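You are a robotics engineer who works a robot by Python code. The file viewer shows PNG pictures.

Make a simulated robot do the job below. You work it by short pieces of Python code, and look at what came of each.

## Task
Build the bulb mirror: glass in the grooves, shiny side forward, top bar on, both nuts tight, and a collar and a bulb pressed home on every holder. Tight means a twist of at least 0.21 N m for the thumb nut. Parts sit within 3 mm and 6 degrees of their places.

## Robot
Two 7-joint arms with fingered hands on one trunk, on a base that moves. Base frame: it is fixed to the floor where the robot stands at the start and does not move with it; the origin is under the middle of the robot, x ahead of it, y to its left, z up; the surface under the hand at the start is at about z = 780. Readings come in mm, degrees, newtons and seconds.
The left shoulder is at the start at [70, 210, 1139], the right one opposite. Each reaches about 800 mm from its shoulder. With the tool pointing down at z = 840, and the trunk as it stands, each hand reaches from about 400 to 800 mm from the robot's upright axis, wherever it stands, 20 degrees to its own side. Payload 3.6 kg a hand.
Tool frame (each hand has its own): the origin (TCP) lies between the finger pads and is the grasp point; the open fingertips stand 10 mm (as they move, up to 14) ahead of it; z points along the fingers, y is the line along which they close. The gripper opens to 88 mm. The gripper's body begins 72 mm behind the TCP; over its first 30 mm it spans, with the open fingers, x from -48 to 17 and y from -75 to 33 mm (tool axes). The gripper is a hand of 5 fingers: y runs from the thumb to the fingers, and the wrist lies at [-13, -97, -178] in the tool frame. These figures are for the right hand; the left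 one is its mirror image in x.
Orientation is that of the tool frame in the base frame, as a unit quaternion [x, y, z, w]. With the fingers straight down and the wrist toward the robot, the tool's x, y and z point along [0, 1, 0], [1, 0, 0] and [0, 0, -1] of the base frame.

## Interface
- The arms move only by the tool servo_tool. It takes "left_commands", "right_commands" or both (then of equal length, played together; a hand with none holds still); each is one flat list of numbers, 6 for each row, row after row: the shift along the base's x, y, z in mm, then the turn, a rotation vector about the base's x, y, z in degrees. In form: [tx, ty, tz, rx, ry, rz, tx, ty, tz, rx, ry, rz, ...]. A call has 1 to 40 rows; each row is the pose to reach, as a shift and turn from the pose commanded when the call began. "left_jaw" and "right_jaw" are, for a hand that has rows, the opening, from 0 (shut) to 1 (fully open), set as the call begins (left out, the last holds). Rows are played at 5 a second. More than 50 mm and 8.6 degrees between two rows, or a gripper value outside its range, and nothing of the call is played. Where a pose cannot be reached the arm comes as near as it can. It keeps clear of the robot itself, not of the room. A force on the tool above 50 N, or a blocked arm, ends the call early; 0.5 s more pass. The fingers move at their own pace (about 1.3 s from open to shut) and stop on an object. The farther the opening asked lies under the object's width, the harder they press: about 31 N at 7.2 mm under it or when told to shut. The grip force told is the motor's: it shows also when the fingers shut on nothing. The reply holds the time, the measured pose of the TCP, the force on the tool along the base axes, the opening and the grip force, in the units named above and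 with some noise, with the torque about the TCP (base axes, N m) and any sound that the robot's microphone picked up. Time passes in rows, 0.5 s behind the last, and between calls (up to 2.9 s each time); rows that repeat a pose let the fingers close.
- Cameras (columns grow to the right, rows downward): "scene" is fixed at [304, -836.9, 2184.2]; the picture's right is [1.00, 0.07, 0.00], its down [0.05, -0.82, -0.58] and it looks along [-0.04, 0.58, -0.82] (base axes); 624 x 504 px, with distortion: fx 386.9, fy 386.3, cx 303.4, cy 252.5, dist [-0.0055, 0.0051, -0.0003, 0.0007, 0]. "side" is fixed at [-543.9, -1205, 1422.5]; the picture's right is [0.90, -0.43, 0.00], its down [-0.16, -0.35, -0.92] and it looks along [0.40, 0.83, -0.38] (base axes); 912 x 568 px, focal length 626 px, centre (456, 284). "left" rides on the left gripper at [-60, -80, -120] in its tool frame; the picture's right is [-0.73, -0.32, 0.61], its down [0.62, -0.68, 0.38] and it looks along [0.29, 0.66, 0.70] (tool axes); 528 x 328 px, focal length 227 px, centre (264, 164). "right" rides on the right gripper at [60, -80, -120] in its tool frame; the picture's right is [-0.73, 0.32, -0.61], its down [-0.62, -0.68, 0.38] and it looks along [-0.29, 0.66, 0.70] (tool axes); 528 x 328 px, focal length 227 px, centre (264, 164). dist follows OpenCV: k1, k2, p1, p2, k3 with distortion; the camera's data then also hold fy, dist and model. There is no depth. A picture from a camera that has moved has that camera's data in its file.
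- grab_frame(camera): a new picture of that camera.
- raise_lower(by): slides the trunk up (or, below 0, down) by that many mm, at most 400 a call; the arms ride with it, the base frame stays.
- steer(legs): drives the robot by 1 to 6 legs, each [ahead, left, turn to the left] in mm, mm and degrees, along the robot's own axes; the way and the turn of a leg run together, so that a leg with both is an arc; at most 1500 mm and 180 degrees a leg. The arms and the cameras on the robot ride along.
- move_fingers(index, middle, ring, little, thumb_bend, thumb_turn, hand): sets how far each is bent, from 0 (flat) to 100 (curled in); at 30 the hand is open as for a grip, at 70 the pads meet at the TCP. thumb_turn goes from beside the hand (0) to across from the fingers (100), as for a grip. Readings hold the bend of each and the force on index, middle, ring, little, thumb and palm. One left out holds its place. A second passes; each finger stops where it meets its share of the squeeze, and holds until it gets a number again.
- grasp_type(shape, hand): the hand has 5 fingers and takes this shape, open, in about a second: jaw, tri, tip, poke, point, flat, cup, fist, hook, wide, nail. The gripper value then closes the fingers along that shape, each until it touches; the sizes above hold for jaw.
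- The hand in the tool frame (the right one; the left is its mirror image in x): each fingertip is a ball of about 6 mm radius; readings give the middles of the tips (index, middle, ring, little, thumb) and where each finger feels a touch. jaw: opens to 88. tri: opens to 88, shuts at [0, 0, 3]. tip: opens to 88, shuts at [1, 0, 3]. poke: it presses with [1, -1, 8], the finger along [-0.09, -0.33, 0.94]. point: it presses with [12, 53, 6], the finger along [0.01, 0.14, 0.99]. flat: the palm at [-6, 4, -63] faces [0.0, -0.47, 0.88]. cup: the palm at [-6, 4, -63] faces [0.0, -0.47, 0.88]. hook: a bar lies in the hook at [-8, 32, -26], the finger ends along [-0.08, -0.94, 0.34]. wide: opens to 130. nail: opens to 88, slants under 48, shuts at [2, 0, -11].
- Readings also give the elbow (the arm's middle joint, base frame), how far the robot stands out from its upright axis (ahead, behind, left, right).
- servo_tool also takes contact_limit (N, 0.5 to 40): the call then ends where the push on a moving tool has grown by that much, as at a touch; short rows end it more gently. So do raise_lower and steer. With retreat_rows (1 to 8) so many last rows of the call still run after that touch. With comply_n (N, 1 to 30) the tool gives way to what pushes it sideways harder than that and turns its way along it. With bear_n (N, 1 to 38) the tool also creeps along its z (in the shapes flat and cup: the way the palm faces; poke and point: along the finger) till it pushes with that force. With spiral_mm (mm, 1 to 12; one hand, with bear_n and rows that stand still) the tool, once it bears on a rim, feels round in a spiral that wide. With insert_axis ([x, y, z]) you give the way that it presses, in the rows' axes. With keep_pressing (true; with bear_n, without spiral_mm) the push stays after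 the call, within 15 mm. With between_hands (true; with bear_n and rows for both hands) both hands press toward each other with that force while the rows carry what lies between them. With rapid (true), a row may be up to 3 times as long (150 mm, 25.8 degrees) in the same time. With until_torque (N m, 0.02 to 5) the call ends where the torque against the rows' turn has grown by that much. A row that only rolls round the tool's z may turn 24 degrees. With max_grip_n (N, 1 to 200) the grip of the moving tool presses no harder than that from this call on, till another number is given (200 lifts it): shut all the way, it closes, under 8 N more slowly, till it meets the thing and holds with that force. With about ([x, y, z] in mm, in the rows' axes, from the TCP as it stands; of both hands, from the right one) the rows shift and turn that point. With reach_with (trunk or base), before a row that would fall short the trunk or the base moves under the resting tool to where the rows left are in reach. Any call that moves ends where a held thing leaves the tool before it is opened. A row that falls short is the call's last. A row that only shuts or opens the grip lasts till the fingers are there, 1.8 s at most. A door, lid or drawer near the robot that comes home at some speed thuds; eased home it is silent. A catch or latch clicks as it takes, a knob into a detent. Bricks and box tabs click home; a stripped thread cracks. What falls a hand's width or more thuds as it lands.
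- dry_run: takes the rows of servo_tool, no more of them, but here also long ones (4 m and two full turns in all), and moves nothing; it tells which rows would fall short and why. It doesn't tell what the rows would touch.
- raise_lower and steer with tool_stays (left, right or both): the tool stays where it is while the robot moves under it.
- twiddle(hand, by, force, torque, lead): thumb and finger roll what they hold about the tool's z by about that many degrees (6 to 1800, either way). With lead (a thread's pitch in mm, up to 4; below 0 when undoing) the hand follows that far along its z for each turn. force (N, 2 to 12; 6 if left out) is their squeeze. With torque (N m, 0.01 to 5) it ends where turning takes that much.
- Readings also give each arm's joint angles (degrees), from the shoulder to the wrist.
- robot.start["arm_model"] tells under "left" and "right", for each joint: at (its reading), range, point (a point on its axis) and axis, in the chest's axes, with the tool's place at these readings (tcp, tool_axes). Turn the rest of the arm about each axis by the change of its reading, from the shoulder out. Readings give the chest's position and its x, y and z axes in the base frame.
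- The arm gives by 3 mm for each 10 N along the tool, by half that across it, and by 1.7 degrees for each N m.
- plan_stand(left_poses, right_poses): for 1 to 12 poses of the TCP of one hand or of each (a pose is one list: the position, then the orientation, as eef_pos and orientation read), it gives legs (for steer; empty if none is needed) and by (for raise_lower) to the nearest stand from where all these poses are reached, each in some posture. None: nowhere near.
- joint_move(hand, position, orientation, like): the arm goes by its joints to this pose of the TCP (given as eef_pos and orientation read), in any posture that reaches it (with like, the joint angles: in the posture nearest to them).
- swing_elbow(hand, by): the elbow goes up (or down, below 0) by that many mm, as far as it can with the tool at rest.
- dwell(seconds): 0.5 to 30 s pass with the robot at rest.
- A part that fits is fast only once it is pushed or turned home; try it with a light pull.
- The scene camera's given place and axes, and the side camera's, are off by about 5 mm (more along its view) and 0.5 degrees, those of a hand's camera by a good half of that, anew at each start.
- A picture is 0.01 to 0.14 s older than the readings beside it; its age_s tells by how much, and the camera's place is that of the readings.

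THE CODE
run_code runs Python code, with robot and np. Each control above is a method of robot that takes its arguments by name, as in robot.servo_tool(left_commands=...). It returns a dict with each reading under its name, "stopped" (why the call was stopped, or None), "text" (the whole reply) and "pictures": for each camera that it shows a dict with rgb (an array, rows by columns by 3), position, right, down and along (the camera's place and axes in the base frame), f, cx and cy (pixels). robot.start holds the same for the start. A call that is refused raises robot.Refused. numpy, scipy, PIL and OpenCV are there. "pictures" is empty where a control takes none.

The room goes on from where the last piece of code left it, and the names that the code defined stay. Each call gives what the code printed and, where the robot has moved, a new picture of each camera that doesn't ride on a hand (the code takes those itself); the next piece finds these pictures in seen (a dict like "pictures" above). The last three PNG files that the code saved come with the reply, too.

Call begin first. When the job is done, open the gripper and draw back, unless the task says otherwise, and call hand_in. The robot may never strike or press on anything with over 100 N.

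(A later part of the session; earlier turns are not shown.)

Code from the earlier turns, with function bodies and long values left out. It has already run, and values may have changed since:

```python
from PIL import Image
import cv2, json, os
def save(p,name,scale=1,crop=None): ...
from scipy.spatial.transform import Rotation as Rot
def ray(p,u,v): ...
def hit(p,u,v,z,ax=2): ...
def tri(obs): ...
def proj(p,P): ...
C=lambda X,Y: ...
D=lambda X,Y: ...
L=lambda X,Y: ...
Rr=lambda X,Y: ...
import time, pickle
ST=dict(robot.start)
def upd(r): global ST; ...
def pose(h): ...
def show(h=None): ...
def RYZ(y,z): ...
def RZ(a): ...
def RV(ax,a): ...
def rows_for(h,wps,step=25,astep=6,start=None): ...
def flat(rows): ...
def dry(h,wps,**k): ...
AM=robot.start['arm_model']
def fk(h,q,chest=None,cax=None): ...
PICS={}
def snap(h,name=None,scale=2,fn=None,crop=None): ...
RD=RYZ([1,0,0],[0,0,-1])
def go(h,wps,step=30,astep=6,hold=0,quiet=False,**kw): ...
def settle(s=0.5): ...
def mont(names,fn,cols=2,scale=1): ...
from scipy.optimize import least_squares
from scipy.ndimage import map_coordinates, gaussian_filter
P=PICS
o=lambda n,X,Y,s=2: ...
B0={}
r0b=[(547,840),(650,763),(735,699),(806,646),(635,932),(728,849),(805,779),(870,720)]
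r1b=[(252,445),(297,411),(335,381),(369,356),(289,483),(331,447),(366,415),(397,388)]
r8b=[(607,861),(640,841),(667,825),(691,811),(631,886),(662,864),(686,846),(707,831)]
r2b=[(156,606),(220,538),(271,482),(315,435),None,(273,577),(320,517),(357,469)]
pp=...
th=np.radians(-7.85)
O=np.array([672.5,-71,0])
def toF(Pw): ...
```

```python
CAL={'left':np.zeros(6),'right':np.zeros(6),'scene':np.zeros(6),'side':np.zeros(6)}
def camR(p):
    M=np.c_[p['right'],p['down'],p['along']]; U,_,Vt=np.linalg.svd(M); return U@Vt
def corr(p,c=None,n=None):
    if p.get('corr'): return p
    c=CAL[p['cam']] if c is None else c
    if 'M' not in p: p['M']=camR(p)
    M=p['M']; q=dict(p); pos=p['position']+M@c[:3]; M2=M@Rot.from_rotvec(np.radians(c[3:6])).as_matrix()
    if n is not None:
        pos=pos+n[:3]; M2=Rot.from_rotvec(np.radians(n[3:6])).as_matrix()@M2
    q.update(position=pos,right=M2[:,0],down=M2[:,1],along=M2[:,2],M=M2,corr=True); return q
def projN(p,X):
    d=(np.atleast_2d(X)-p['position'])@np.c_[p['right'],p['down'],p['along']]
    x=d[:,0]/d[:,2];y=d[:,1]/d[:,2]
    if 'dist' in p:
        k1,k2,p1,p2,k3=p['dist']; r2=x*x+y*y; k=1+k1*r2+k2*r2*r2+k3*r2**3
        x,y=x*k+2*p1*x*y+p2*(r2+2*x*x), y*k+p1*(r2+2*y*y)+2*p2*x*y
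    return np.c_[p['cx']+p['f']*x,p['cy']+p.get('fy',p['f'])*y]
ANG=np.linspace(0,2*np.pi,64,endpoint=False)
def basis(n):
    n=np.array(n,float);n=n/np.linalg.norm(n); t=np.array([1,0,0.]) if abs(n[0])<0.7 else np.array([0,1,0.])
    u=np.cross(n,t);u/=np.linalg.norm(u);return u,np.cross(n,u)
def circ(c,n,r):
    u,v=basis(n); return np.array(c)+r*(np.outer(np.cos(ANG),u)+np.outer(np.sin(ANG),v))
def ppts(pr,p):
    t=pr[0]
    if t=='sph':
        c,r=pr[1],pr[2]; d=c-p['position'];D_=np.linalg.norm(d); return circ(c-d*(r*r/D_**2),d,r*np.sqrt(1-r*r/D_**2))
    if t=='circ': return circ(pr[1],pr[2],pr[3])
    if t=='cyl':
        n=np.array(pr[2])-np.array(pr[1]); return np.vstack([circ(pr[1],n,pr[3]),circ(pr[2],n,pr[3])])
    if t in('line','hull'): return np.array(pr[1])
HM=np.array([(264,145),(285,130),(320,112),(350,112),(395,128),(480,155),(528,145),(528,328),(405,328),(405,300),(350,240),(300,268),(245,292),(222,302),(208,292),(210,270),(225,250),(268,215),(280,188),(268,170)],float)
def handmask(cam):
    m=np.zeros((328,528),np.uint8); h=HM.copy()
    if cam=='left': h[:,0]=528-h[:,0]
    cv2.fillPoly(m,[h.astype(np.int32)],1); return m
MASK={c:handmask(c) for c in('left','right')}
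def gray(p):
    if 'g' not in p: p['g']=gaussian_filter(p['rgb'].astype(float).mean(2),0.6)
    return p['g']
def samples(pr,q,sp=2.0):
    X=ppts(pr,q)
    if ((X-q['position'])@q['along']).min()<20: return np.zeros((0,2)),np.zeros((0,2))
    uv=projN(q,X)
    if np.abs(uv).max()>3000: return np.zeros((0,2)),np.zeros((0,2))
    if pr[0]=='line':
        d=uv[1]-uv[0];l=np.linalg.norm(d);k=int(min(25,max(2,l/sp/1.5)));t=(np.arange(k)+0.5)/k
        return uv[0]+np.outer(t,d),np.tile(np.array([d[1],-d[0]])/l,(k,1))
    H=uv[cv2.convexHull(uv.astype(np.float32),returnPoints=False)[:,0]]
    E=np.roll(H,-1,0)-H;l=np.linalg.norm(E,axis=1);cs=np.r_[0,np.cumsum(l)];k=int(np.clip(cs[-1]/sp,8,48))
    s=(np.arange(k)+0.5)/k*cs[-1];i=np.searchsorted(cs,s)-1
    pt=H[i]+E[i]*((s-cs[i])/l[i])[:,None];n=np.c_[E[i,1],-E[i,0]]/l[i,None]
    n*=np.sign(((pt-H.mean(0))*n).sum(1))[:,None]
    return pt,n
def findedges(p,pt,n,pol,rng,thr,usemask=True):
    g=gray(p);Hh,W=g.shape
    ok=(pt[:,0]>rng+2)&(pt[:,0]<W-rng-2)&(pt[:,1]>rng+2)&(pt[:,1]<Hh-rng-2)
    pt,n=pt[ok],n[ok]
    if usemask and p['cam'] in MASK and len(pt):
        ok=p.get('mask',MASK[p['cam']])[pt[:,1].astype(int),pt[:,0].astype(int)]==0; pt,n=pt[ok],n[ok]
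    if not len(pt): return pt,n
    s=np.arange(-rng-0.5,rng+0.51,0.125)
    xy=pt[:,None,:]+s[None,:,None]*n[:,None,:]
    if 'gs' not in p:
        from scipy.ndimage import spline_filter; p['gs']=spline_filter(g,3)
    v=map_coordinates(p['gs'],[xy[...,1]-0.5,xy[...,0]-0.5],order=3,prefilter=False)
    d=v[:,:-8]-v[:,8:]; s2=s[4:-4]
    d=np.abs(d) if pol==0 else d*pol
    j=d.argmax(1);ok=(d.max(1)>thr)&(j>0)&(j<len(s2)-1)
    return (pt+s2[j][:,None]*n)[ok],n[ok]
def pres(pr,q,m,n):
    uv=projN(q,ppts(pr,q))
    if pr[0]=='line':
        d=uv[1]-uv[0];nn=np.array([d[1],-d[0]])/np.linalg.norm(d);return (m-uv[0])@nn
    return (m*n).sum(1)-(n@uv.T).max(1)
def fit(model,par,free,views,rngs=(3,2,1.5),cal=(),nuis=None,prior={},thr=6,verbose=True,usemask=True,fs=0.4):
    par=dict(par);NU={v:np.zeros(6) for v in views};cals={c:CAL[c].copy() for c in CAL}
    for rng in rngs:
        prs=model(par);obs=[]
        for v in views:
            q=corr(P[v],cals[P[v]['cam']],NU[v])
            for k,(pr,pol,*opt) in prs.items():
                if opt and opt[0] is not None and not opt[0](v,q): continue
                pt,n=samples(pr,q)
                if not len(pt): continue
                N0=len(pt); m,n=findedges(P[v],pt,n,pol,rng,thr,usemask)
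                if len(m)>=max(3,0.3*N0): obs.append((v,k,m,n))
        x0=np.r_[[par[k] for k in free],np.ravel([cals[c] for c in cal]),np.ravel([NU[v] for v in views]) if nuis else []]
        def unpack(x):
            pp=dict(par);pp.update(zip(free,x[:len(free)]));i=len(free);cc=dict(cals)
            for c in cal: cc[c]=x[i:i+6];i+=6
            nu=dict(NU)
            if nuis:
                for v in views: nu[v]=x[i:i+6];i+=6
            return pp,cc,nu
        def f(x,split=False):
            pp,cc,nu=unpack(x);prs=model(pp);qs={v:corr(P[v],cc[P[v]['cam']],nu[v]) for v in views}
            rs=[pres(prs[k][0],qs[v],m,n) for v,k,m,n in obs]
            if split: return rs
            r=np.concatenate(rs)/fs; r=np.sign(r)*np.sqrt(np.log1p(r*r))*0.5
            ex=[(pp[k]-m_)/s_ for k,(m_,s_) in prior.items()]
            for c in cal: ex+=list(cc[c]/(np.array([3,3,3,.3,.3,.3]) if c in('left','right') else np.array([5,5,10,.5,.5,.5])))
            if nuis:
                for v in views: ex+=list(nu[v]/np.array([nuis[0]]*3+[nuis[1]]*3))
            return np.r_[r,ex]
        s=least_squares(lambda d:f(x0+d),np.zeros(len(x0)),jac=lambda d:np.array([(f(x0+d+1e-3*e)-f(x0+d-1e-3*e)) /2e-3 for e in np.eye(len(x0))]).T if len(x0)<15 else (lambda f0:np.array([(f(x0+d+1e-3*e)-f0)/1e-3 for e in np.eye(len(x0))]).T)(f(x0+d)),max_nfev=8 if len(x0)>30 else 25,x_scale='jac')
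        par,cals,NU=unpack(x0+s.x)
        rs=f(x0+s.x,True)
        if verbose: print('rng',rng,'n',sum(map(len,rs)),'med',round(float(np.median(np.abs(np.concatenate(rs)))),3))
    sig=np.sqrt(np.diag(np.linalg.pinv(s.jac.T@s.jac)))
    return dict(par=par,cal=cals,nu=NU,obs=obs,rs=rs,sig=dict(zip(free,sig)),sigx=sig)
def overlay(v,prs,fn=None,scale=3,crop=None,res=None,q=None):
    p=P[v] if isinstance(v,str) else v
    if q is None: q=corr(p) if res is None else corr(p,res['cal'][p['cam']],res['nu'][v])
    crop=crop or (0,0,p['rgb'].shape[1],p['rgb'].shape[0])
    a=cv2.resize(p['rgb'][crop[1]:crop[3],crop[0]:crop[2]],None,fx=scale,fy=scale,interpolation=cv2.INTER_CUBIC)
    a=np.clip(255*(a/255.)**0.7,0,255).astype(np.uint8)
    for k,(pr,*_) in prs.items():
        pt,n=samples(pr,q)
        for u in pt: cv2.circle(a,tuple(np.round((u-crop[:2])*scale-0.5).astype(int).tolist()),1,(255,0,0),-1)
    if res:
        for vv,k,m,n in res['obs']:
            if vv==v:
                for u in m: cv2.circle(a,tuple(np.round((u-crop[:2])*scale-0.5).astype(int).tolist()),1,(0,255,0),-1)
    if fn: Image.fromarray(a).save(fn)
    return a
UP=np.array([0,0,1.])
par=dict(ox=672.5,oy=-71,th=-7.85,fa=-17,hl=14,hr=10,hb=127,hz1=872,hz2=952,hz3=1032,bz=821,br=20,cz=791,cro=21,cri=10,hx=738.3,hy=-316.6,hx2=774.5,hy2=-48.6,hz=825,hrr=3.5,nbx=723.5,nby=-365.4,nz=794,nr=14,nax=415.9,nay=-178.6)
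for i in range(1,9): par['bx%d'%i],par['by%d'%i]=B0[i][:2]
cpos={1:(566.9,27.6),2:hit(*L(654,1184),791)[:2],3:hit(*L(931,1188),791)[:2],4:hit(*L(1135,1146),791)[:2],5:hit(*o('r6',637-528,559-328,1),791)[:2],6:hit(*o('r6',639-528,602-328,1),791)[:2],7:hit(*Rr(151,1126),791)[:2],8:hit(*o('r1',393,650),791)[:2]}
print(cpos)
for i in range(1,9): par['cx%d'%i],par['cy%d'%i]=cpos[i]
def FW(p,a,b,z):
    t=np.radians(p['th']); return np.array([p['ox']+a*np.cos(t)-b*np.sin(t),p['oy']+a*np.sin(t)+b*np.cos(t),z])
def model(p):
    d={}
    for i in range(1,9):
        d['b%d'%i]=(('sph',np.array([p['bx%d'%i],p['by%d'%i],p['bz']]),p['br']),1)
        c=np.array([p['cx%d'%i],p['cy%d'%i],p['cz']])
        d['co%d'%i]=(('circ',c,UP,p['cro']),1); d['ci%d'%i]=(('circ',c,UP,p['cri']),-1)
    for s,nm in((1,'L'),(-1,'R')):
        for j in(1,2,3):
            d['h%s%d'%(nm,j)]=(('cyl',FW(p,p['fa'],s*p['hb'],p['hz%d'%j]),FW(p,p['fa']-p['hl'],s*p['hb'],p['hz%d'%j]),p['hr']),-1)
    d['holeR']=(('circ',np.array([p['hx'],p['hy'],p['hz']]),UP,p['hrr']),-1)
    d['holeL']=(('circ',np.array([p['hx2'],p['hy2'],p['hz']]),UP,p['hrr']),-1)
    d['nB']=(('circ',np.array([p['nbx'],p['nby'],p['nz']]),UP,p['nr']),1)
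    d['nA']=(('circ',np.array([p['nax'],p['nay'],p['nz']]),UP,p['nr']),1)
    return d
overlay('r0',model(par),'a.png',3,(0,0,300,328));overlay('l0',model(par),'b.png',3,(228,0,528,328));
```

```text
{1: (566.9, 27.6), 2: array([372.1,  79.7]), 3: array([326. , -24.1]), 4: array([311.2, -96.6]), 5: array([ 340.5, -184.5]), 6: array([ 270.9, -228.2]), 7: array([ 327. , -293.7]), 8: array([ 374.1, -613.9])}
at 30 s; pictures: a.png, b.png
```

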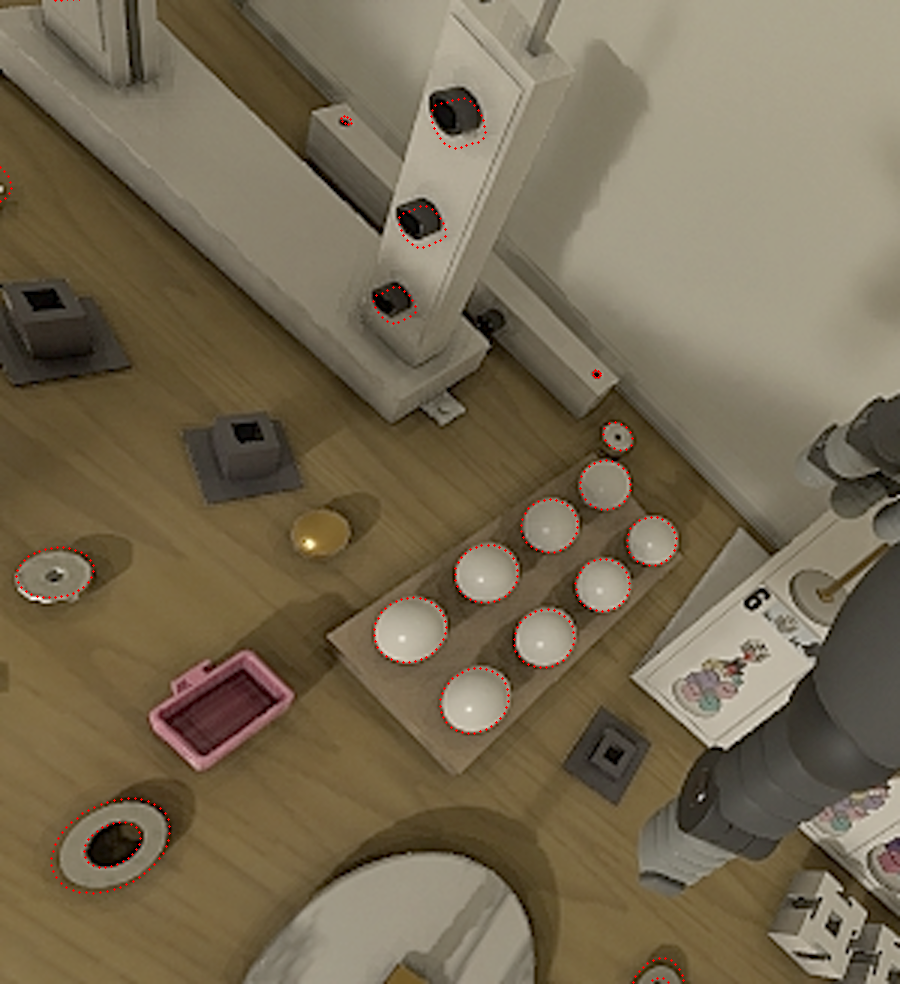

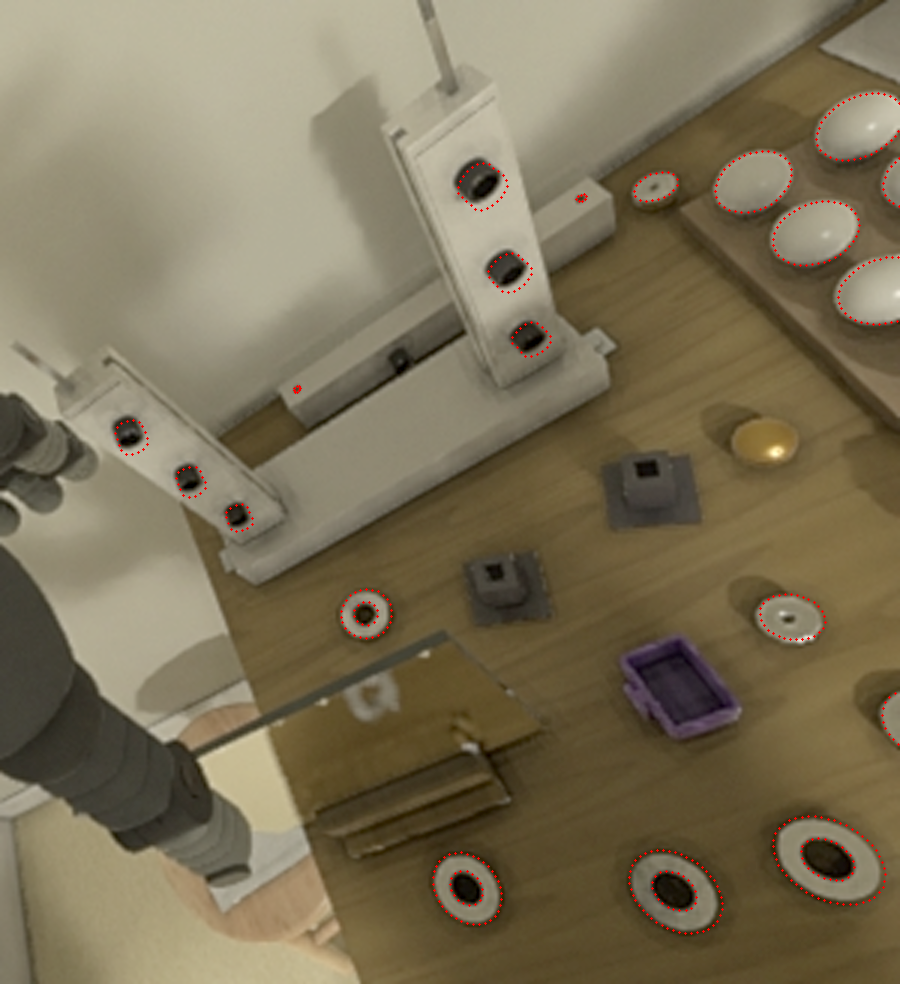

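```python
par.update(hz1=878,hz2=958,hz3=1038,hr=9,hl=13,cro=20,cri=9.5)
views=['r%d'%i for i in range(9)]+['l%d'%i for i in range(5)]
t0=time.time()
res=fit(model,par,list(par),views,rngs=(3.5,2,1.5),cal=('left','right'),nuis=(0.4,0.06),prior={'fa':(-17,0.05)})
print(time.time()-t0)
print({k:(round(float(v),2),round(float(res['sig'][k]),2)) for k,v in res['par'].items()})
np.set_printoptions(precision=2)
print(res['cal'],res['sigx'][len(par):len(par)+12]);
for v in views: print(v,res['nu'][v],round(float(np.median(np.abs(np.concatenate([r for o_,r in zip(res['obs'],res['rs']) if o_[0]==v])))),3))
```

```text
rng 3.5 n 4823 med 0.12
rng 2 n 4965 med 0.107
rng 1.5 n 5011 med 0.123
274.0398826599121
{'ox': (668.1, 0.54), 'oy': (-72.15, 0.68), 'th': (-7.56, 0.09), 'fa': (-17.0, 0.05), 'hl': (13.48, 0.13), 'hr': (9.51, 0.06), 'hb': (124.83, 0.2), 'hz1': (882.01, 1.25), 'hz2': (961.76, 1.2), 'hz3': (1041.64, 1.16), 'bz': (826.25, 1.28), 'br': (20.07, 0.05), 'cz': (791.95, 1.33), 'cro': (19.16, 0.06), 'cri': (9.99, 0.08), 'hx': (736.27, 0.79), 'hy': (-317.25, 0.76), 'hx2': (771.82, 0.84), 'hy2': (-49.99, 0.82), 'hz': (827.0, 1.48), 'hrr': (3.5, 0.16), 'nbx': (721.6, 0.75), 'nby': (-366.15, 0.73), 'nz': (795.8, 1.39), 'nr': (14.0, 0.1), 'nax': (413.65, 0.61), 'nay': (-179.17, 0.7), 'bx1': (478.11, 0.57), 'by1': (-336.22, 0.66), 'bx2': (536.23, 0.58), 'by2': (-350.55, 0.66), 'bx3': (594.25, 0.59), 'by3': (-364.91, 0.66), 'bx4': (652.38, 0.63), 'by4': (-379.34, 0.68), 'bx5': (463.71, 0.62), 'by5': (-394.31, 0.7), 'bx6': (521.8, 0.62), 'by6': (-408.63, 0.69), 'bx7': (579.91, 0.64), 'by7': (-422.93, 0.7), 'bx8': (638.0, 0.67), 'by8': (-437.36, 0.71), 'cx1': (564.24, 0.64), 'cy1': (26.97, 0.77), 'cx2': (368.92, 0.8), 'cy2': (77.09, 0.93), 'cx3': (323.51, 0.74), 'cy3': (-26.61, 0.83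), 'cx4': (309.05, 0.72), 'cy4': (-99.97, 0.79), 'cx5': (339.72, 0.7), 'cy5': (-186.03, 0.77), 'cx6': (267.04, 0.85), 'cy6': (-227.43, 0.9), 'cx7': (327.16, 0.68), 'cy7': (-293.56, 0.74), 'cx8': (370.58, 0.94), 'cy8': (-614.7, 1.11)}
{'left': array([ 1.02, -0.09, -2.42, -0.19,  0.13, -0.13]), 'right': array([ 1.33,  0.12, -2.32, -0.03, -0.  ,  0.2 ]), 'scene': array([0., 0., 0., 0., 0., 0.]), 'side': array([0., 0., 0., 0., 0., 0.])} [0.95 1.01 1.11 0.07 0.07 0.07 1.   0.65 0.88 0.06 0.05 0.06]
r0 [ 0.29 -0.09 -0.46 -0.    0.   -0.02] 0.122
r1 [ 0.05  0.12  0.41  0.05 -0.03 -0.01] 0.119
r2 [-0.15 -0.23  0.18 -0.07  0.02  0.  ] 0.117
r3 [-0.06 -0.03 -0.35  0.02  0.    0.01] 0.121
r4 [-0.11 -0.26  0.34 -0.05  0.02  0.  ] 0.122
r5 [-0.17  0.1  -0.17  0.04  0.04 -0.03] 0.12
r6 [ 0.16  0.29 -0.4   0.06 -0.02 -0.01] 0.122
r7 [ 0.14 -0.18 -0.16 -0.06  0.01 -0.05] 0.12
r8 [-0.02  0.38  0.62  0.07 -0.07  0.05] 0.121
l0 [ 0.3  -0.13  0.16 -0.04 -0.08  0.03] 0.127
l1 [-0.25  0.03  0.19  0.01  0.06 -0.02] 0.13
l2 [-0.16  0.34 -0.27  0.07  0.03  0.01] 0.131
l3 [ 0.12 -0.08 -0.06  0.01  0.    0.03] 0.132
l4 [-0.1  -0.2  -0.02 -0.03  0.01 -0.03] 0.129
at 30 s; pictures: none, as the robot has not moved
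```

```python
par=res['par']; CAL.update(res['cal']); NUI=dict(res['nu']); res0=res
def Q(v): return corr(P[v],None,NUI.get(v))
def toF(Pw,p=None):
    p=p or par; t=np.radians(p['th']); d=np.array(Pw)-[p['ox'],p['oy'],0]
    return np.array([d[0]*np.cos(t)+d[1]*np.sin(t),-d[0]*np.sin(t)+d[1]*np.cos(t),d[2]])
def zo(v,x0,y0,s): return lambda X,Y:(Q(v),x0+X/s,y0+Y/s)
A=zo('r2',10,45,8);B=zo('r3',70,100,8);Cc=zo('l2',345,40,8);L0=zo('l0',220,0,4);R0=zo('r0',0,0,4)
for k,ob in {'fi':[A(137,290),B(180,338)],'bi':[A(343,197),B(412,246),L0(543,172)],'bo':[A(688,450),B(657,545),R0(764,95),L0(660,88)],'fo':[A(520,555),B(455,660),R0(712,112),L0(692,112)],
 'lipf':[A(213,255),B(272,303)],'lipb':[A(281,225),B(340,275)],'gf':[A(258,289),B(303,346)],'gb':[A(320,264),B(373,320)],'sb':[A(508,425),B(492,505),L0(633,118),R0(714,66)],'st':[A(510,128),B(592,292),(Q('l1'),388,58.5),(Q('r1'),164.5,49)]}.items():
    X,e=tri(ob); print(k,toF(X),e,[toF(hit(*o_,1084))[:2] for o_ in ob[:2]])
for k,ob in {'fi':Cc(492,240),'bi':Cc(372,171),'bo':Cc(125,376),'fo':Cc(240,462),'lipf':Cc(450,213),'lipb':Cc(408,192),'sb':Cc(235,350)}.items(): print('L',k,toF(hit(*ob,1084)))
save(P['r4'],'a.png',8,(90,0,190,160))
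save(P['l3'],'b.png',6,(340,0,528,220))
```

```text
fi [ -14.42 -100.51 1082.28] [0.13 0.13] [array([ -15.17, -101.6 ]), array([ -15.06, -101.11])]
bi [  13.96 -100.31 1081.53] [0.32 0.78 1.09] [array([  12.82, -101.51]), array([  13.47, -100.62])]
bo [  13.86 -149.41 1081.11] [0.62 1.19 1.73 3.28] [array([  12.84, -150.6 ]), array([  13.78, -149.42])]
fo [ -13.47 -149.04 1080.85] [0.17 0.22 0.39 0.26] [array([ -15.  , -150.48]), array([ -14.31, -149.76])]
lipf [  -3.37  -99.65 1080.65] [0.17 0.17] [array([  -5.27, -101.5 ]), array([  -4.47, -101.1 ])]
lipb [   5.17  -99.97 1081.52] [0.2 0.2] [array([   3.93, -101.54]), array([   4.02, -100.83])]
gf [  -4.5  -106.71 1082.49] [0.26 0.26] [array([  -5.5, -107.4]), array([  -4.86, -107.44])]
gb [   4.62 -106.32 1080.93] [0.35 0.35] [array([   2.63, -107.84]), array([   3.67, -107.68])]
sb [   0.63 -135.13 1083.93] [1.15 0.07 0.71 0.61] [array([  -0.51, -136.06]), array([   0.61, -135.07])]
st [  -0.25 -134.65 1139.18] [0.39 1.07 1.16 0.37] [array([  38.19, -102.2 ]), array([  28.77, -115.29])]
L fi [ -15.8   100.63 1084.  ]
L bi [  12.41  100.31 1084.  ]
L bo [  13.43  149.41 1084.  ]
L fo [ -18.23  149.27 1084.  ]
L lipf [  -5.85  100.15 1084.  ]
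L lipb [   3.53  100.45 1084.  ]
L sb [   1.42  135.59 1084.  ]
at 30 s; pictures: a.png, b.png
```

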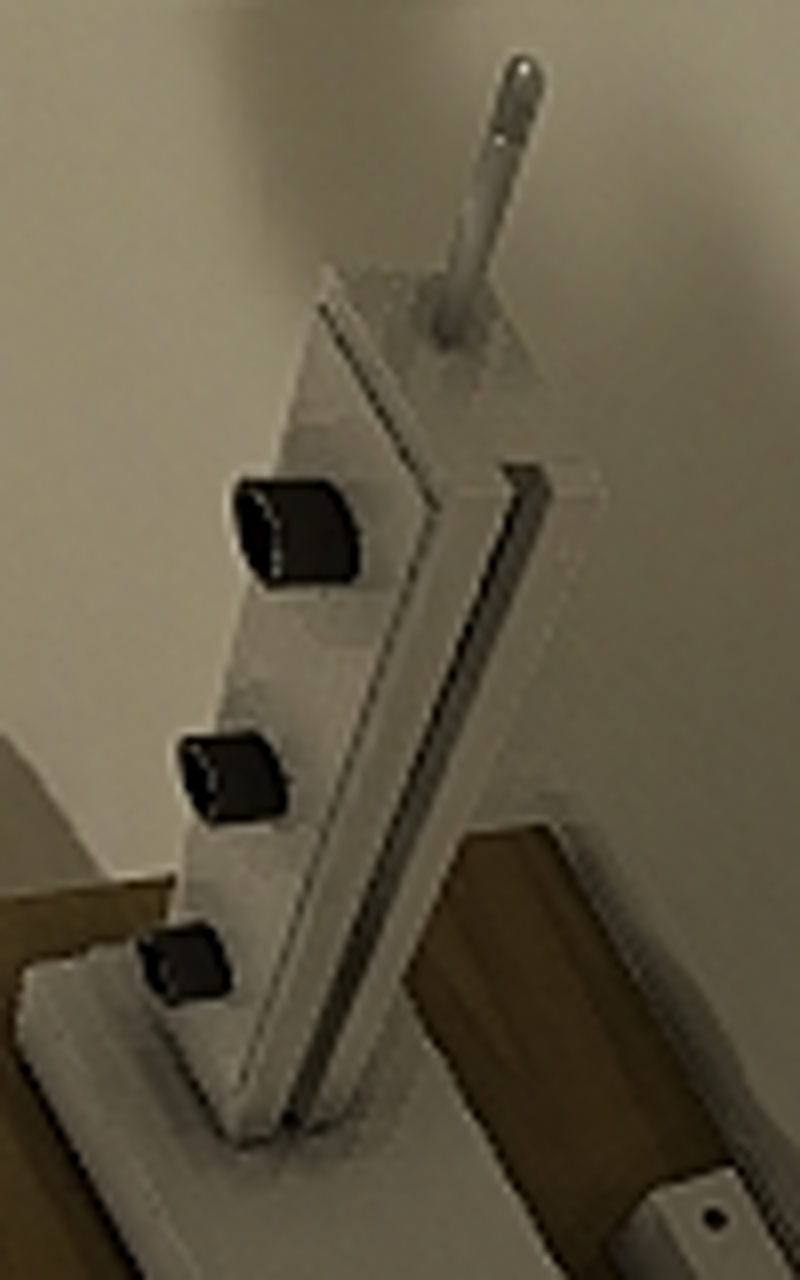

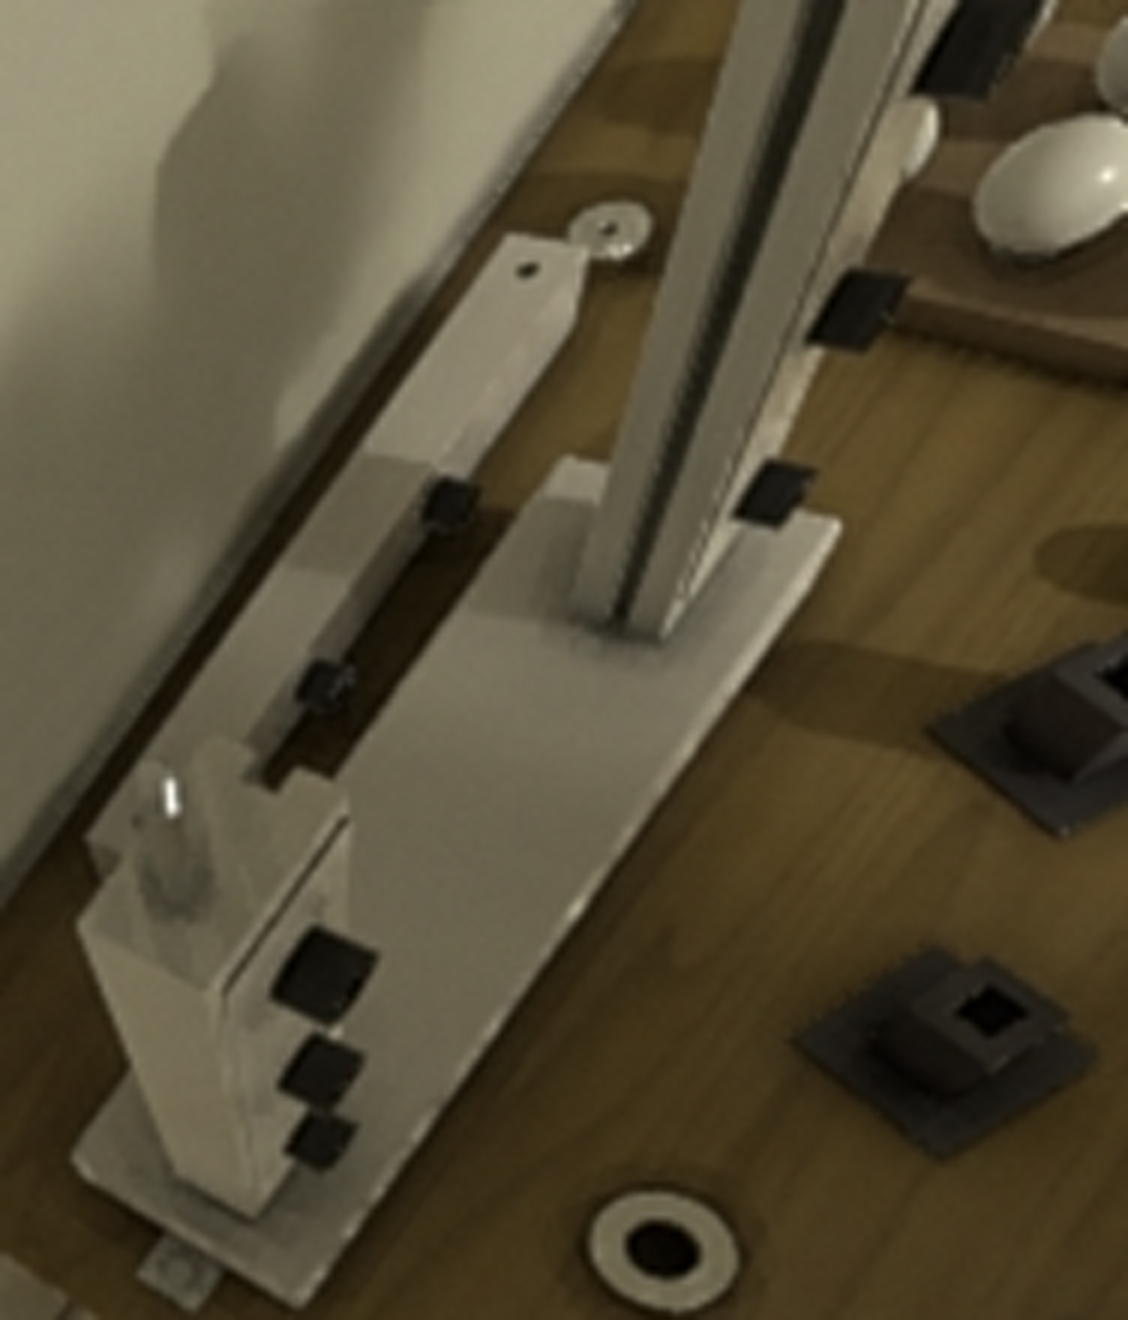

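```python
go('left',([420,250,1230],RV([0,1,0],10)*RZ(-30)*RD),quiet=True); settle(); snap('left','l5')
go('left',([470,200,1200],RV([0,1,0],10)*RZ(-25)*RD),quiet=True); settle(); snap('left','l6')
go('left',([430,120,1180],RZ(-10)*RD),quiet=True); settle(); snap('left','l7')
show('left')
save(P['l5'],'a.png',3,(228,0,528,328));save(P['l6'],'b.png',3,(228,0,528,328));save(P['l7'],'c.png',3,(228,0,528,328))
```

```text
left p [ 428.7  120.1 1180.2] y [0.984, -0.179, 0.005] z [0.004, -0.007, -1.0] F [-0.3, 0.7, 0.7] T [-0.01, 0.0, 0.0] gap 87.7 grip 0.1
   q [139.8, 46.7, -122.3, 134.3, 80.6, -61.1, 78.9] elbow [227.5, 416.1, 1424.1] ff [0.0, 0.1, 0.0, 0.0, 0.1, 0.0]
   stopped: None t 36.1 base [0.2, 0.4, -0.0] chest [2.2, -0.8, 1260.2]
at 36 s; pictures: scene, side, a.png, b.png, c.png
```

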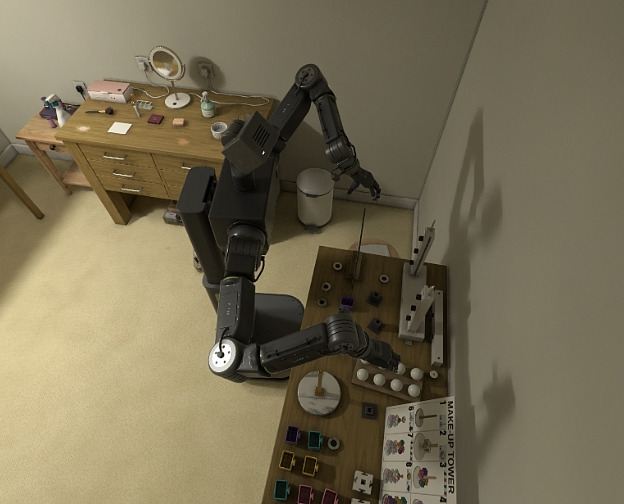

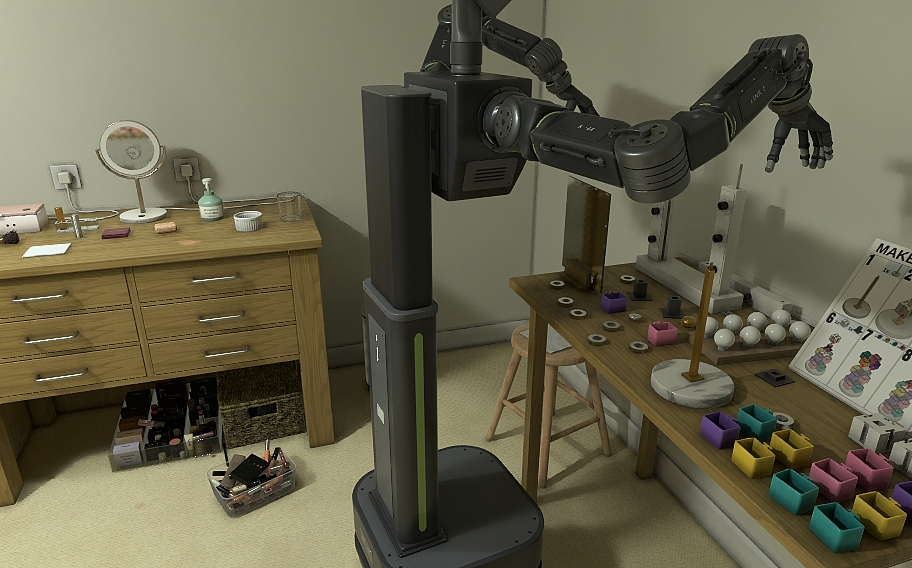

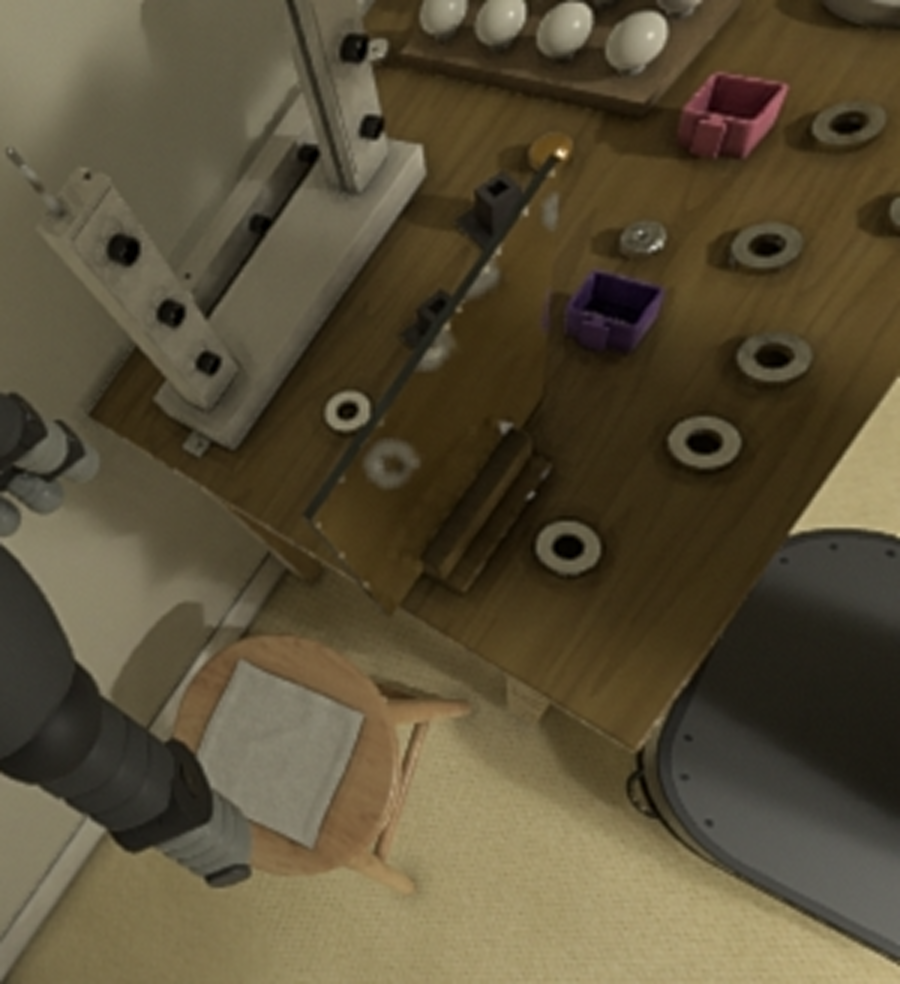

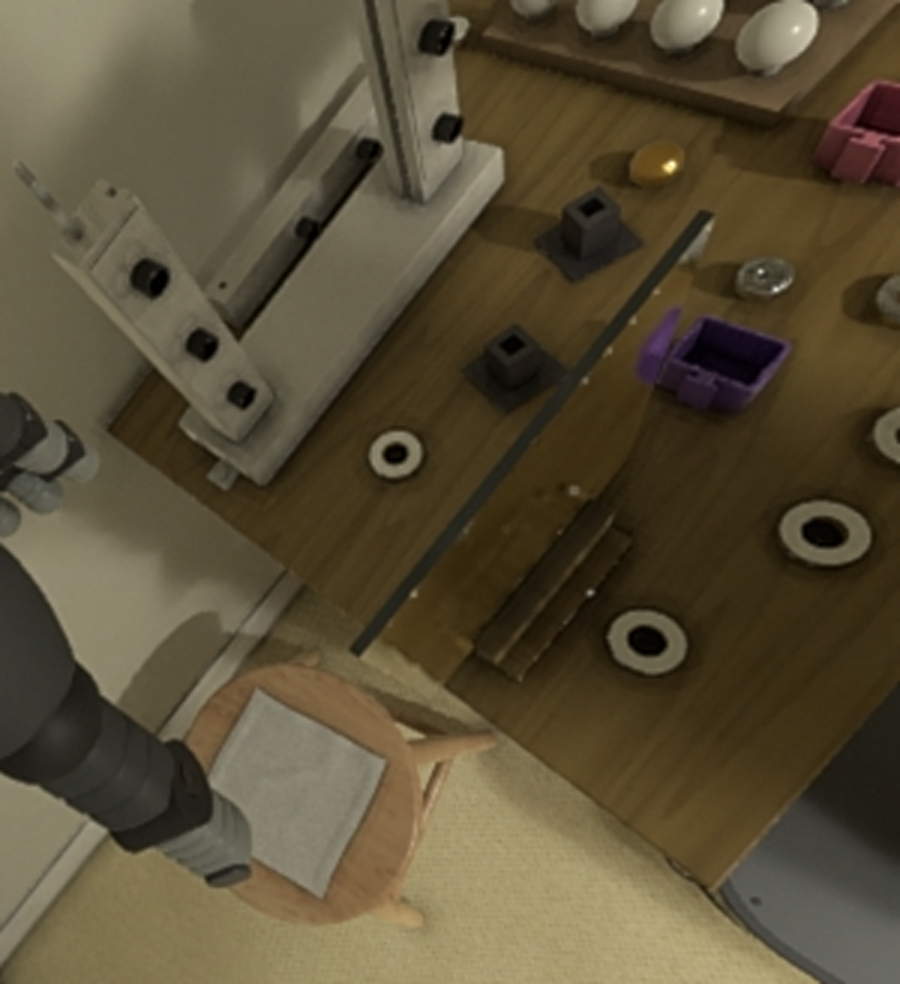

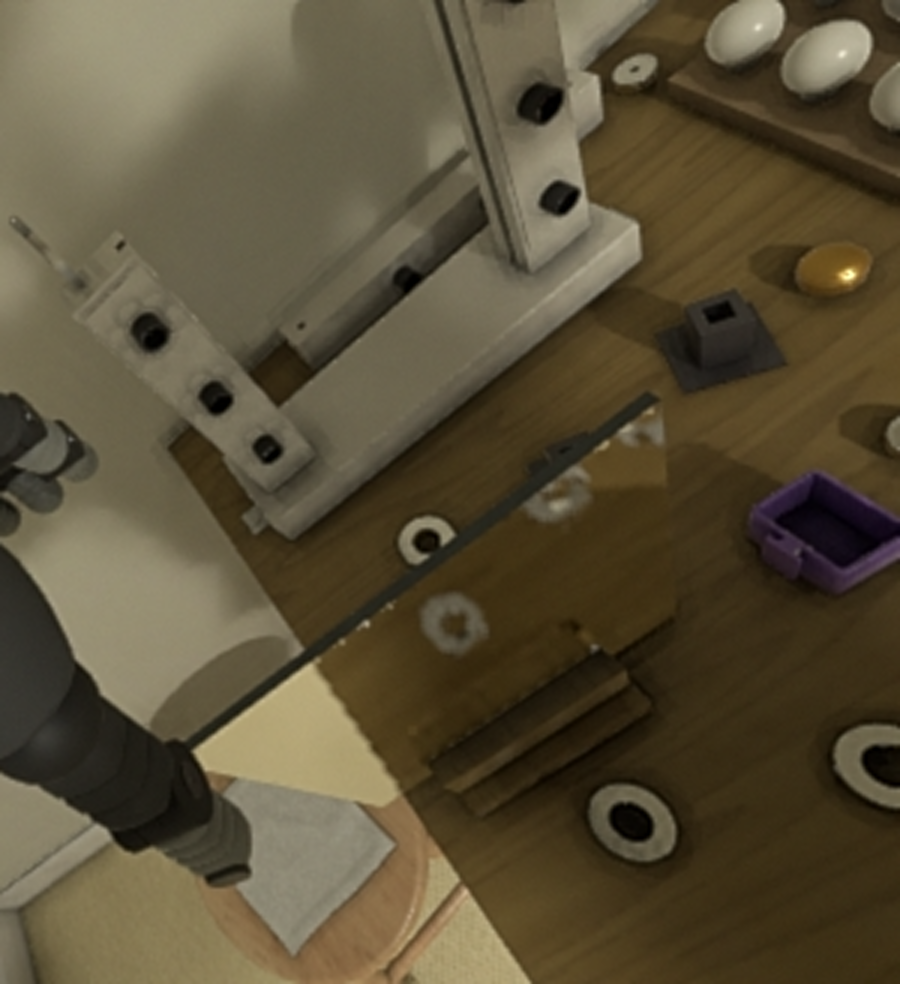

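```python
A=zo('l5',228,0,3);B=zo('l6',228,0,3);Cc=zo('l7',228,0,3)
gR,e=tri([A(556,157),B(706,214),Cc(654,398),L0(628,846)]);print(gR,e)
gL,e=tri([A(311,516),B(356,652),(Q('l2'),953/2,597/2)]);print(gL,e)
print(np.linalg.norm(gL-gR),np.degrees(np.arctan2(gR[0]-gL[0],gL[1]-gR[1])),(gL+gR)/2)
print(tri([A(543,396),Cc(678,612),L0(762,970)]),tri([A(390,610),Cc(383,806)]))
print('stand',tri([A(461,591),B(517,680),Cc(478,817)]),tri([A(553,465),B(634,537),Cc(652,704)]),tri([A(530,440),B(614,516),Cc(627,680)]))
print('table corner',tri([A(633,749),B(712,893)]),tri([A(92,411),B(111,431),Cc(170,448)]))
print('base',toF(tri([A(233,448),B(263,484),Cc(294,540)])[0]),toF(tri([A(421,145),B(502,149),Cc(639,226)])[0]),toF(tri([A(357,192),B(420,203),Cc(533,272)])[0]))
print('thick',hit(*B(350,648),gL[2]),hit(*B(362,656),gL[2]))
```

```text
[ 430.45  -29.82 1049.71] [0.39 0.56 0.11 0.7 ]
[ 457.95  178.65 1044.63] [0.46 0.7  0.38]
210.33413982246051 -7.516619357644097 [ 444.2    74.42 1047.17]
(array([427.81, -30.46, 789.41]), array([0.29, 0.55, 0.33])) (array([453.02, 177.66, 806.17]), array([1.37, 1.37]))
stand (array([417.25, 139.28, 789.65]), array([1.37, 0.57, 0.8 ])) (array([401.86,  19.76, 786.96]), array([1.62, 1.57, 1.18])) (array([415.57,  21.69, 824.16]), array([1.86, 0.47, 1.93]))
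table corner (array([289.1 , 191.47, 797.89]), array([0.6, 0.6])) (array([825.86, 114.64, 788.59]), array([1.73, 1.97, 0.66]))
base [-35.2  163.33 777.04] [ -37.19 -165.24  815.89] [  -4.11 -107.55  808.99]
thick [ 460.22  179.05 1044.63] [ 454.78  179.3  1044.63]
at 36 s; pictures: none, as the robot has not moved
```

```python
np.set_printoptions(precision=1)
AX=(FW(par,1,0,0)-FW(par,0,0,0));BX=np.cross(UP,AX)
def W(a,b,z): return FW(par,a,b,z)
RF=RZ(par['th'])*RD
go('left',([450,400,1220],RZ(-10)*RD))
upd(robot.raise_lower(by=80))
G=np.array([444.2,74.4,1048.])
def dry(h,wps,step=60,astep=15,start=None):
    rows=rows_for(h,wps,step,astep)
    r=robot.dry_run(**{h+'_commands':flat(rows[:40])}); print(len(rows),[l for l in r['text'].split('\n') if 'fingertips' not in l]); return r
dry('right',[([450,-200,1280],RF),(G+[0,0,150],None),(G+[0,0,-25],None),(G+[0,0,300],None),(W(0,0,1348),None),(W(0,0,1056),None)]);
show()
```

```text
left p [ 450.   398.9 1220.4] y [0.986, -0.168, -0.003] z [-0.003, 0.003, -1.0] F [0.0, -0.2, -0.6] T [0.0, 0.01, 0.03] gap 87.7 grip 0.1
   q [142.1, 88.3, -116.9, 111.8, 91.5, -77.1, 14.8] elbow [100.9, 515.7, 1282.7] ff [0.0, 0.1, 0.0, 0.0, 0.0, 0.1]
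   stopped: None t 38.6 base [0.2, 0.4, -0.0] chest [2.0, -0.1, 1263.1]
29 ['right hand would fall short: row 8, 9, 10, 11, 12, 13, 14, 15, 16, 17, 18, 19, 20, 21, 22, 23, 24, 25, 26, 27, 28, 29 (row 8: joint 2, 6 at its end (1 is at the shoulder); short by 38.0 mm and 0.0 degrees; another posture of the arm reaches the last pose; with reach_with the robot looks for a place from which the rows are in reach)']
left p [ 449.9  399.1 1299.8] y [0.986, -0.165, -0.002] z [-0.001, 0.004, -1.0] F [-0.7, 0.3, 0.1] T [0.02, 0.0, -0.01] gap 87.7 grip 0.1
   q [144.8, 88.1, -119.4, 111.7, 91.6, -77.3, 14.8] elbow [105.0, 516.0, 1356.7] ff [0.0, 0.0, 0.0, 0.0, 0.1, 0.0]
right p [ 450.  -471.3 1281.9] y [1.0, 0.006, 0.001] z [0.001, 0.001, -1.0] F [0.3, -0.3, 0.8] T [0.01, 0.03, -0.01] gap 87.9 grip 0.0
   q [-10.9, 85.6, 37.2, 104.8, 84.5, -80.1, 12.0] elbow [90.4, -519.3, 1328.6] ff [0.1, 0.1, 0.0, 0.1, 0.1, 0.0]
   stopped: None t 40.0 base [0.2, 0.4, -0.0] chest [0.7, -1.0, 1339.2]
at 40 s; pictures: scene, side
```

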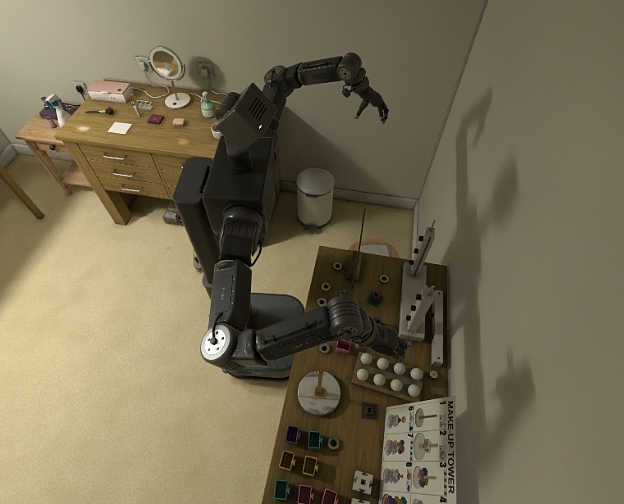

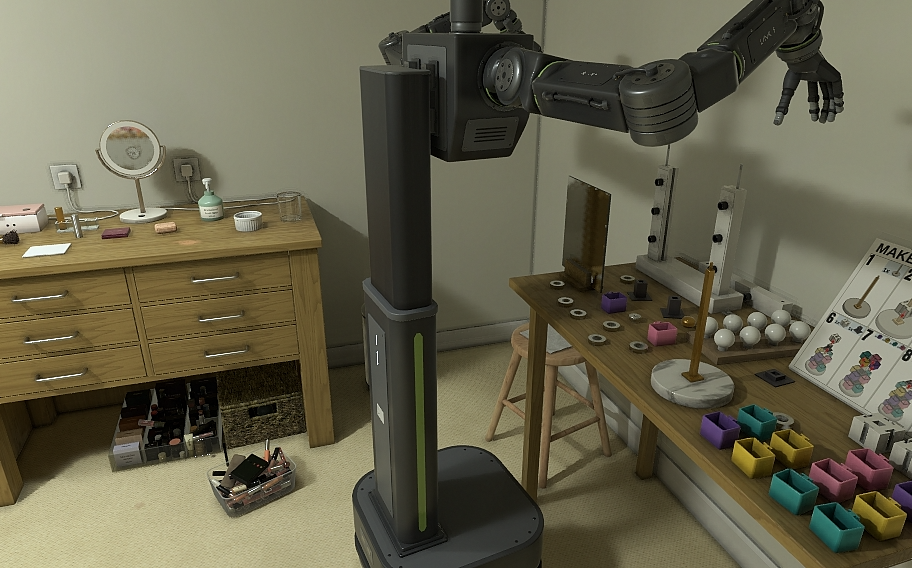

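```python
LIM=np.array(AM['left']['range'])
_M={h:(np.array([np.array(a)/np.linalg.norm(a) for a in AM[h]['axis']]),np.array(AM[h]['point']),np.array(AM[h]['at']),np.array(AM[h]['tcp']),np.array(AM[h]['tool_axes']).T) for h in('left','right')}
def _rod(a,t):
    K=np.array([[0,-a[2],a[1]],[a[2],0,-a[0]],[-a[1],a[0],0]]);return np.eye(3)+np.sin(t)*K+(1-np.cos(t))*K@K
def fk(h,q,chest=None,cax=None):
    A_,C_,at,tcp,TA=_M[h];R=np.eye(3);t=np.zeros(3);pts=np.zeros((7,3));axs=np.zeros((7,3))
    for i in range(7):
        pts[i]=R@C_[i]+t;axs[i]=R@A_[i];Ri=_rod(A_[i],np.radians(q[i]-at[i]));t=t+R@(C_[i]-Ri@C_[i]);R=R@Ri
    ch=np.array(ST['chest position'] if chest is None else chest); CA=np.array(ST['chest axes']).T if cax is None else cax
    return CA@(R@tcp+t)+ch,CA@R@TA,pts@CA.T+ch,axs@CA.T
def ik(h,p,R,q0,chest=None,cax=None,it=60,center=0.0):
    q=np.array(q0,float);Rm=R.as_matrix()
    for k in range(it):
        pp,RR,pts,axs=fk(h,q,chest,cax)
        e=np.r_[(p-pp)/300,Rot.from_matrix(Rm@RR.T).as_rotvec()]
        J=np.vstack([np.cross(axs,pp-pts).T/300,axs.T])
        if np.abs(e).max()<1e-3 and (center==0 or k>it-5): break
        Ji=J.T@np.linalg.inv(J@J.T+1e-3*np.eye(6)); dq=np.degrees(Ji@e)
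        if center and k<it-8:
            g=np.exp(-(q-LIM[:,0])/12)-np.exp(-(LIM[:,1]-q)/12); dq+=center*(np.eye(7)-Ji@J)@g
        m=np.abs(dq).max(); q=np.clip(q+dq*min(1,20/max(m,1e-9)),LIM[:,0],LIM[:,1])
    pp,RR,pts,axs=fk(h,q,chest,cax)
    err=np.linalg.norm(p-pp)+5*np.degrees(Rot.from_matrix(Rm@RR.T).magnitude())
    return q,err,pts
def marg(q): return float(np.minimum(q-LIM[:,0],LIM[:,1]-q).min())
def iks(h,p,R,chest=None,cax=None,n=30,top=4):
    rs=np.random.RandomState(0);out=[]
    for i in range(n):
        q,e,pts=ik(h,np.array(p,float),R,rs.uniform(LIM[:,0],LIM[:,1]),chest,cax,center=25)
        if e<3 and not any(np.abs(q-o_[1]).max()<25 for o_ in out): out.append((marg(q),q,pts[3]))
    out.sort(key=lambda x:-x[0])
    for m,q,el in out[:top]: print('  m %.0f'%m,np.round(q),'elbow',np.round(el))
    if not out: print('  none')
    return out
for h in('left','right'):
    for nm,p in(('grasp',G+[0,0,-25]),('high',W(0,0,1330)),('low',W(0,0,1056))):
        print(h,nm); iks(h,p,RF)
```

```text
left grasp
  m 15 [  94.   33. -123.  124. -147.   66.  -75.] elbow [ 341.  356. 1342.]
  m 14 [  94.   33. -123.  124.   33.  -67.  105.] elbow [ 341.  356. 1342.]
left high
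  m 11 [ 114.  -12. -110.   31.  -78.   67. -144.] elbow [ 342.  123. 1451.]
  m 8 [109. -10. -90.  32.  81. -73.  37.] elbow [ 350.  126. 1433.]
left low
  m 18 [ 80.  -5. -95.  44.  56. -55.  54.] elbow [ 367.  154. 1285.]
  m 17 [  83.   -6. -102.   44. -117.   52. -124.] elbow [ 368.  152. 1297.]
  m 16 [ 69.  -7. -68.  44.  33. -63.  45.] elbow [ 355.  147. 1243.]
right grasp
  m 13 [ 103.   -7. -128.  102. -121.   68.  -50.] elbow [ 367. -148. 1390.]
  m 12 [ 102.   -7. -128.  102.   59.  -69.  130.] elbow [ 368. -150. 1387.]
right high
  m 16 [ 123.   11. -121.   60.  -80.   65. -126.] elbow [ 332. -242. 1496.]
  m 16 [ 123.   11. -120.   60.  100.  -65.   55.] elbow [ 333. -242. 1496.]
right low
  m 27 [  91.   15. -114.   67. -118.   54. -103.] elbow [ 372. -263. 1333.]
  m 23 [  87.   16. -105.   67.   56.  -58.   74.] elbow [ 370. -270. 1314.]
  m 4 [  44.  -17.   -2.   67.  159.   77. -164.] elbow [ 295. -122. 1149.]
  m 2 [ 52.   5. -38.  67.   9. -79.  40.] elbow [ 325. -217. 1168.]
at 40 s; pictures: none, as the robot has not moved
```

```python
def jmove(h,p,R,like):
    q,e,pts=ik(h,np.array(p,float),R,like,center=10); print('ik',np.round(q),round(e,1),'elbow',pts[3])
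    r=upd(robot.joint_move(hand=h,position=[float(x) for x in p],orientation=[float(x) for x in R.as_quat()],like=[float(x) for x in q])); show(h)
    print([l for l in r['text'].split('\n') if l.split(':')[0] not in robot.start]); return r
def jpath(h,q0,q1,n=8):
    for t in np.linspace(0,1,n):
        p,R,pts,_=fk(h,np.array(q0)*(1-t)+np.array(q1)*t); print(np.round(p),np.round(pts[3]),np.round(pts[5]))
q,e,pts=ik('right',np.array([480,-400,1280.]),RF,[140,60,-120,105,90,-65,30],center=10);print(q,e)
jpath('right',ST['right_joint angles'],q)
```

```text
[ 131.2   82.9 -112.2  111.5   79.8  -75.5   36.5] 9.417096355141329e-12
[ 448. -471. 1283.] [  91. -517. 1330.] [ 350. -484. 1461.]
[ 457. -455. 1277.] [  99. -516. 1327.] [ 359. -472. 1454.]
[ 465. -437. 1273.] [ 109. -515. 1328.] [ 369. -457. 1450.]
[ 473. -420. 1272.] [ 118. -514. 1332.] [ 377. -441. 1449.]
[ 479. -407. 1273.] [ 126. -513. 1340.] [ 382. -426. 1450.]
[ 482. -399. 1275.] [ 130. -512. 1351.] [ 385. -413. 1453.]
[ 482. -396. 1277.] [ 130. -511. 1363.] [ 385. -404. 1455.]
[ 480. -400. 1280.] [ 125. -511. 1374.] [ 382. -400. 1458.]
at 40 s; pictures: none, as the robot has not moved
```

```python
jmove('right',[480,-400,1280],RF,[140,60,-120,105,90,-65,30])
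dry('right',[([480,-200,1280],RF),(G+[0,0,150],None),(G+[0,0,-25],None),(G+[0,0,300],None),(W(0,0,1348),None),(W(0,0,1056),None)]);
```

```text
ik [ 131.   83. -112.  111.   80.  -75.   37.] 0.0 elbow [ 124.8 -511.  1374.2]
right p [ 480.4 -398.8 1280.7] y [0.992, -0.126, -0.002] z [-0.001, 0.004, -1.0] F [-0.2, -0.1, -0.1] T [0.03, -0.04, -0.03] gap 87.9 grip 0.1
   q [113.0, 84.2, -93.0, 112.5, 78.3, -77.2, 36.3] elbow [126.5, -512.3, 1366.8] ff [0.1, 0.0, 0.1, 0.0, 0.1, 0.1]
   stopped: None t 43.9 base [0.2, 0.4, -0.0] chest [1.9, 0.0, 1344.4]
[]
28 ['every row is in reach']
at 44 s; pictures: scene, side
```

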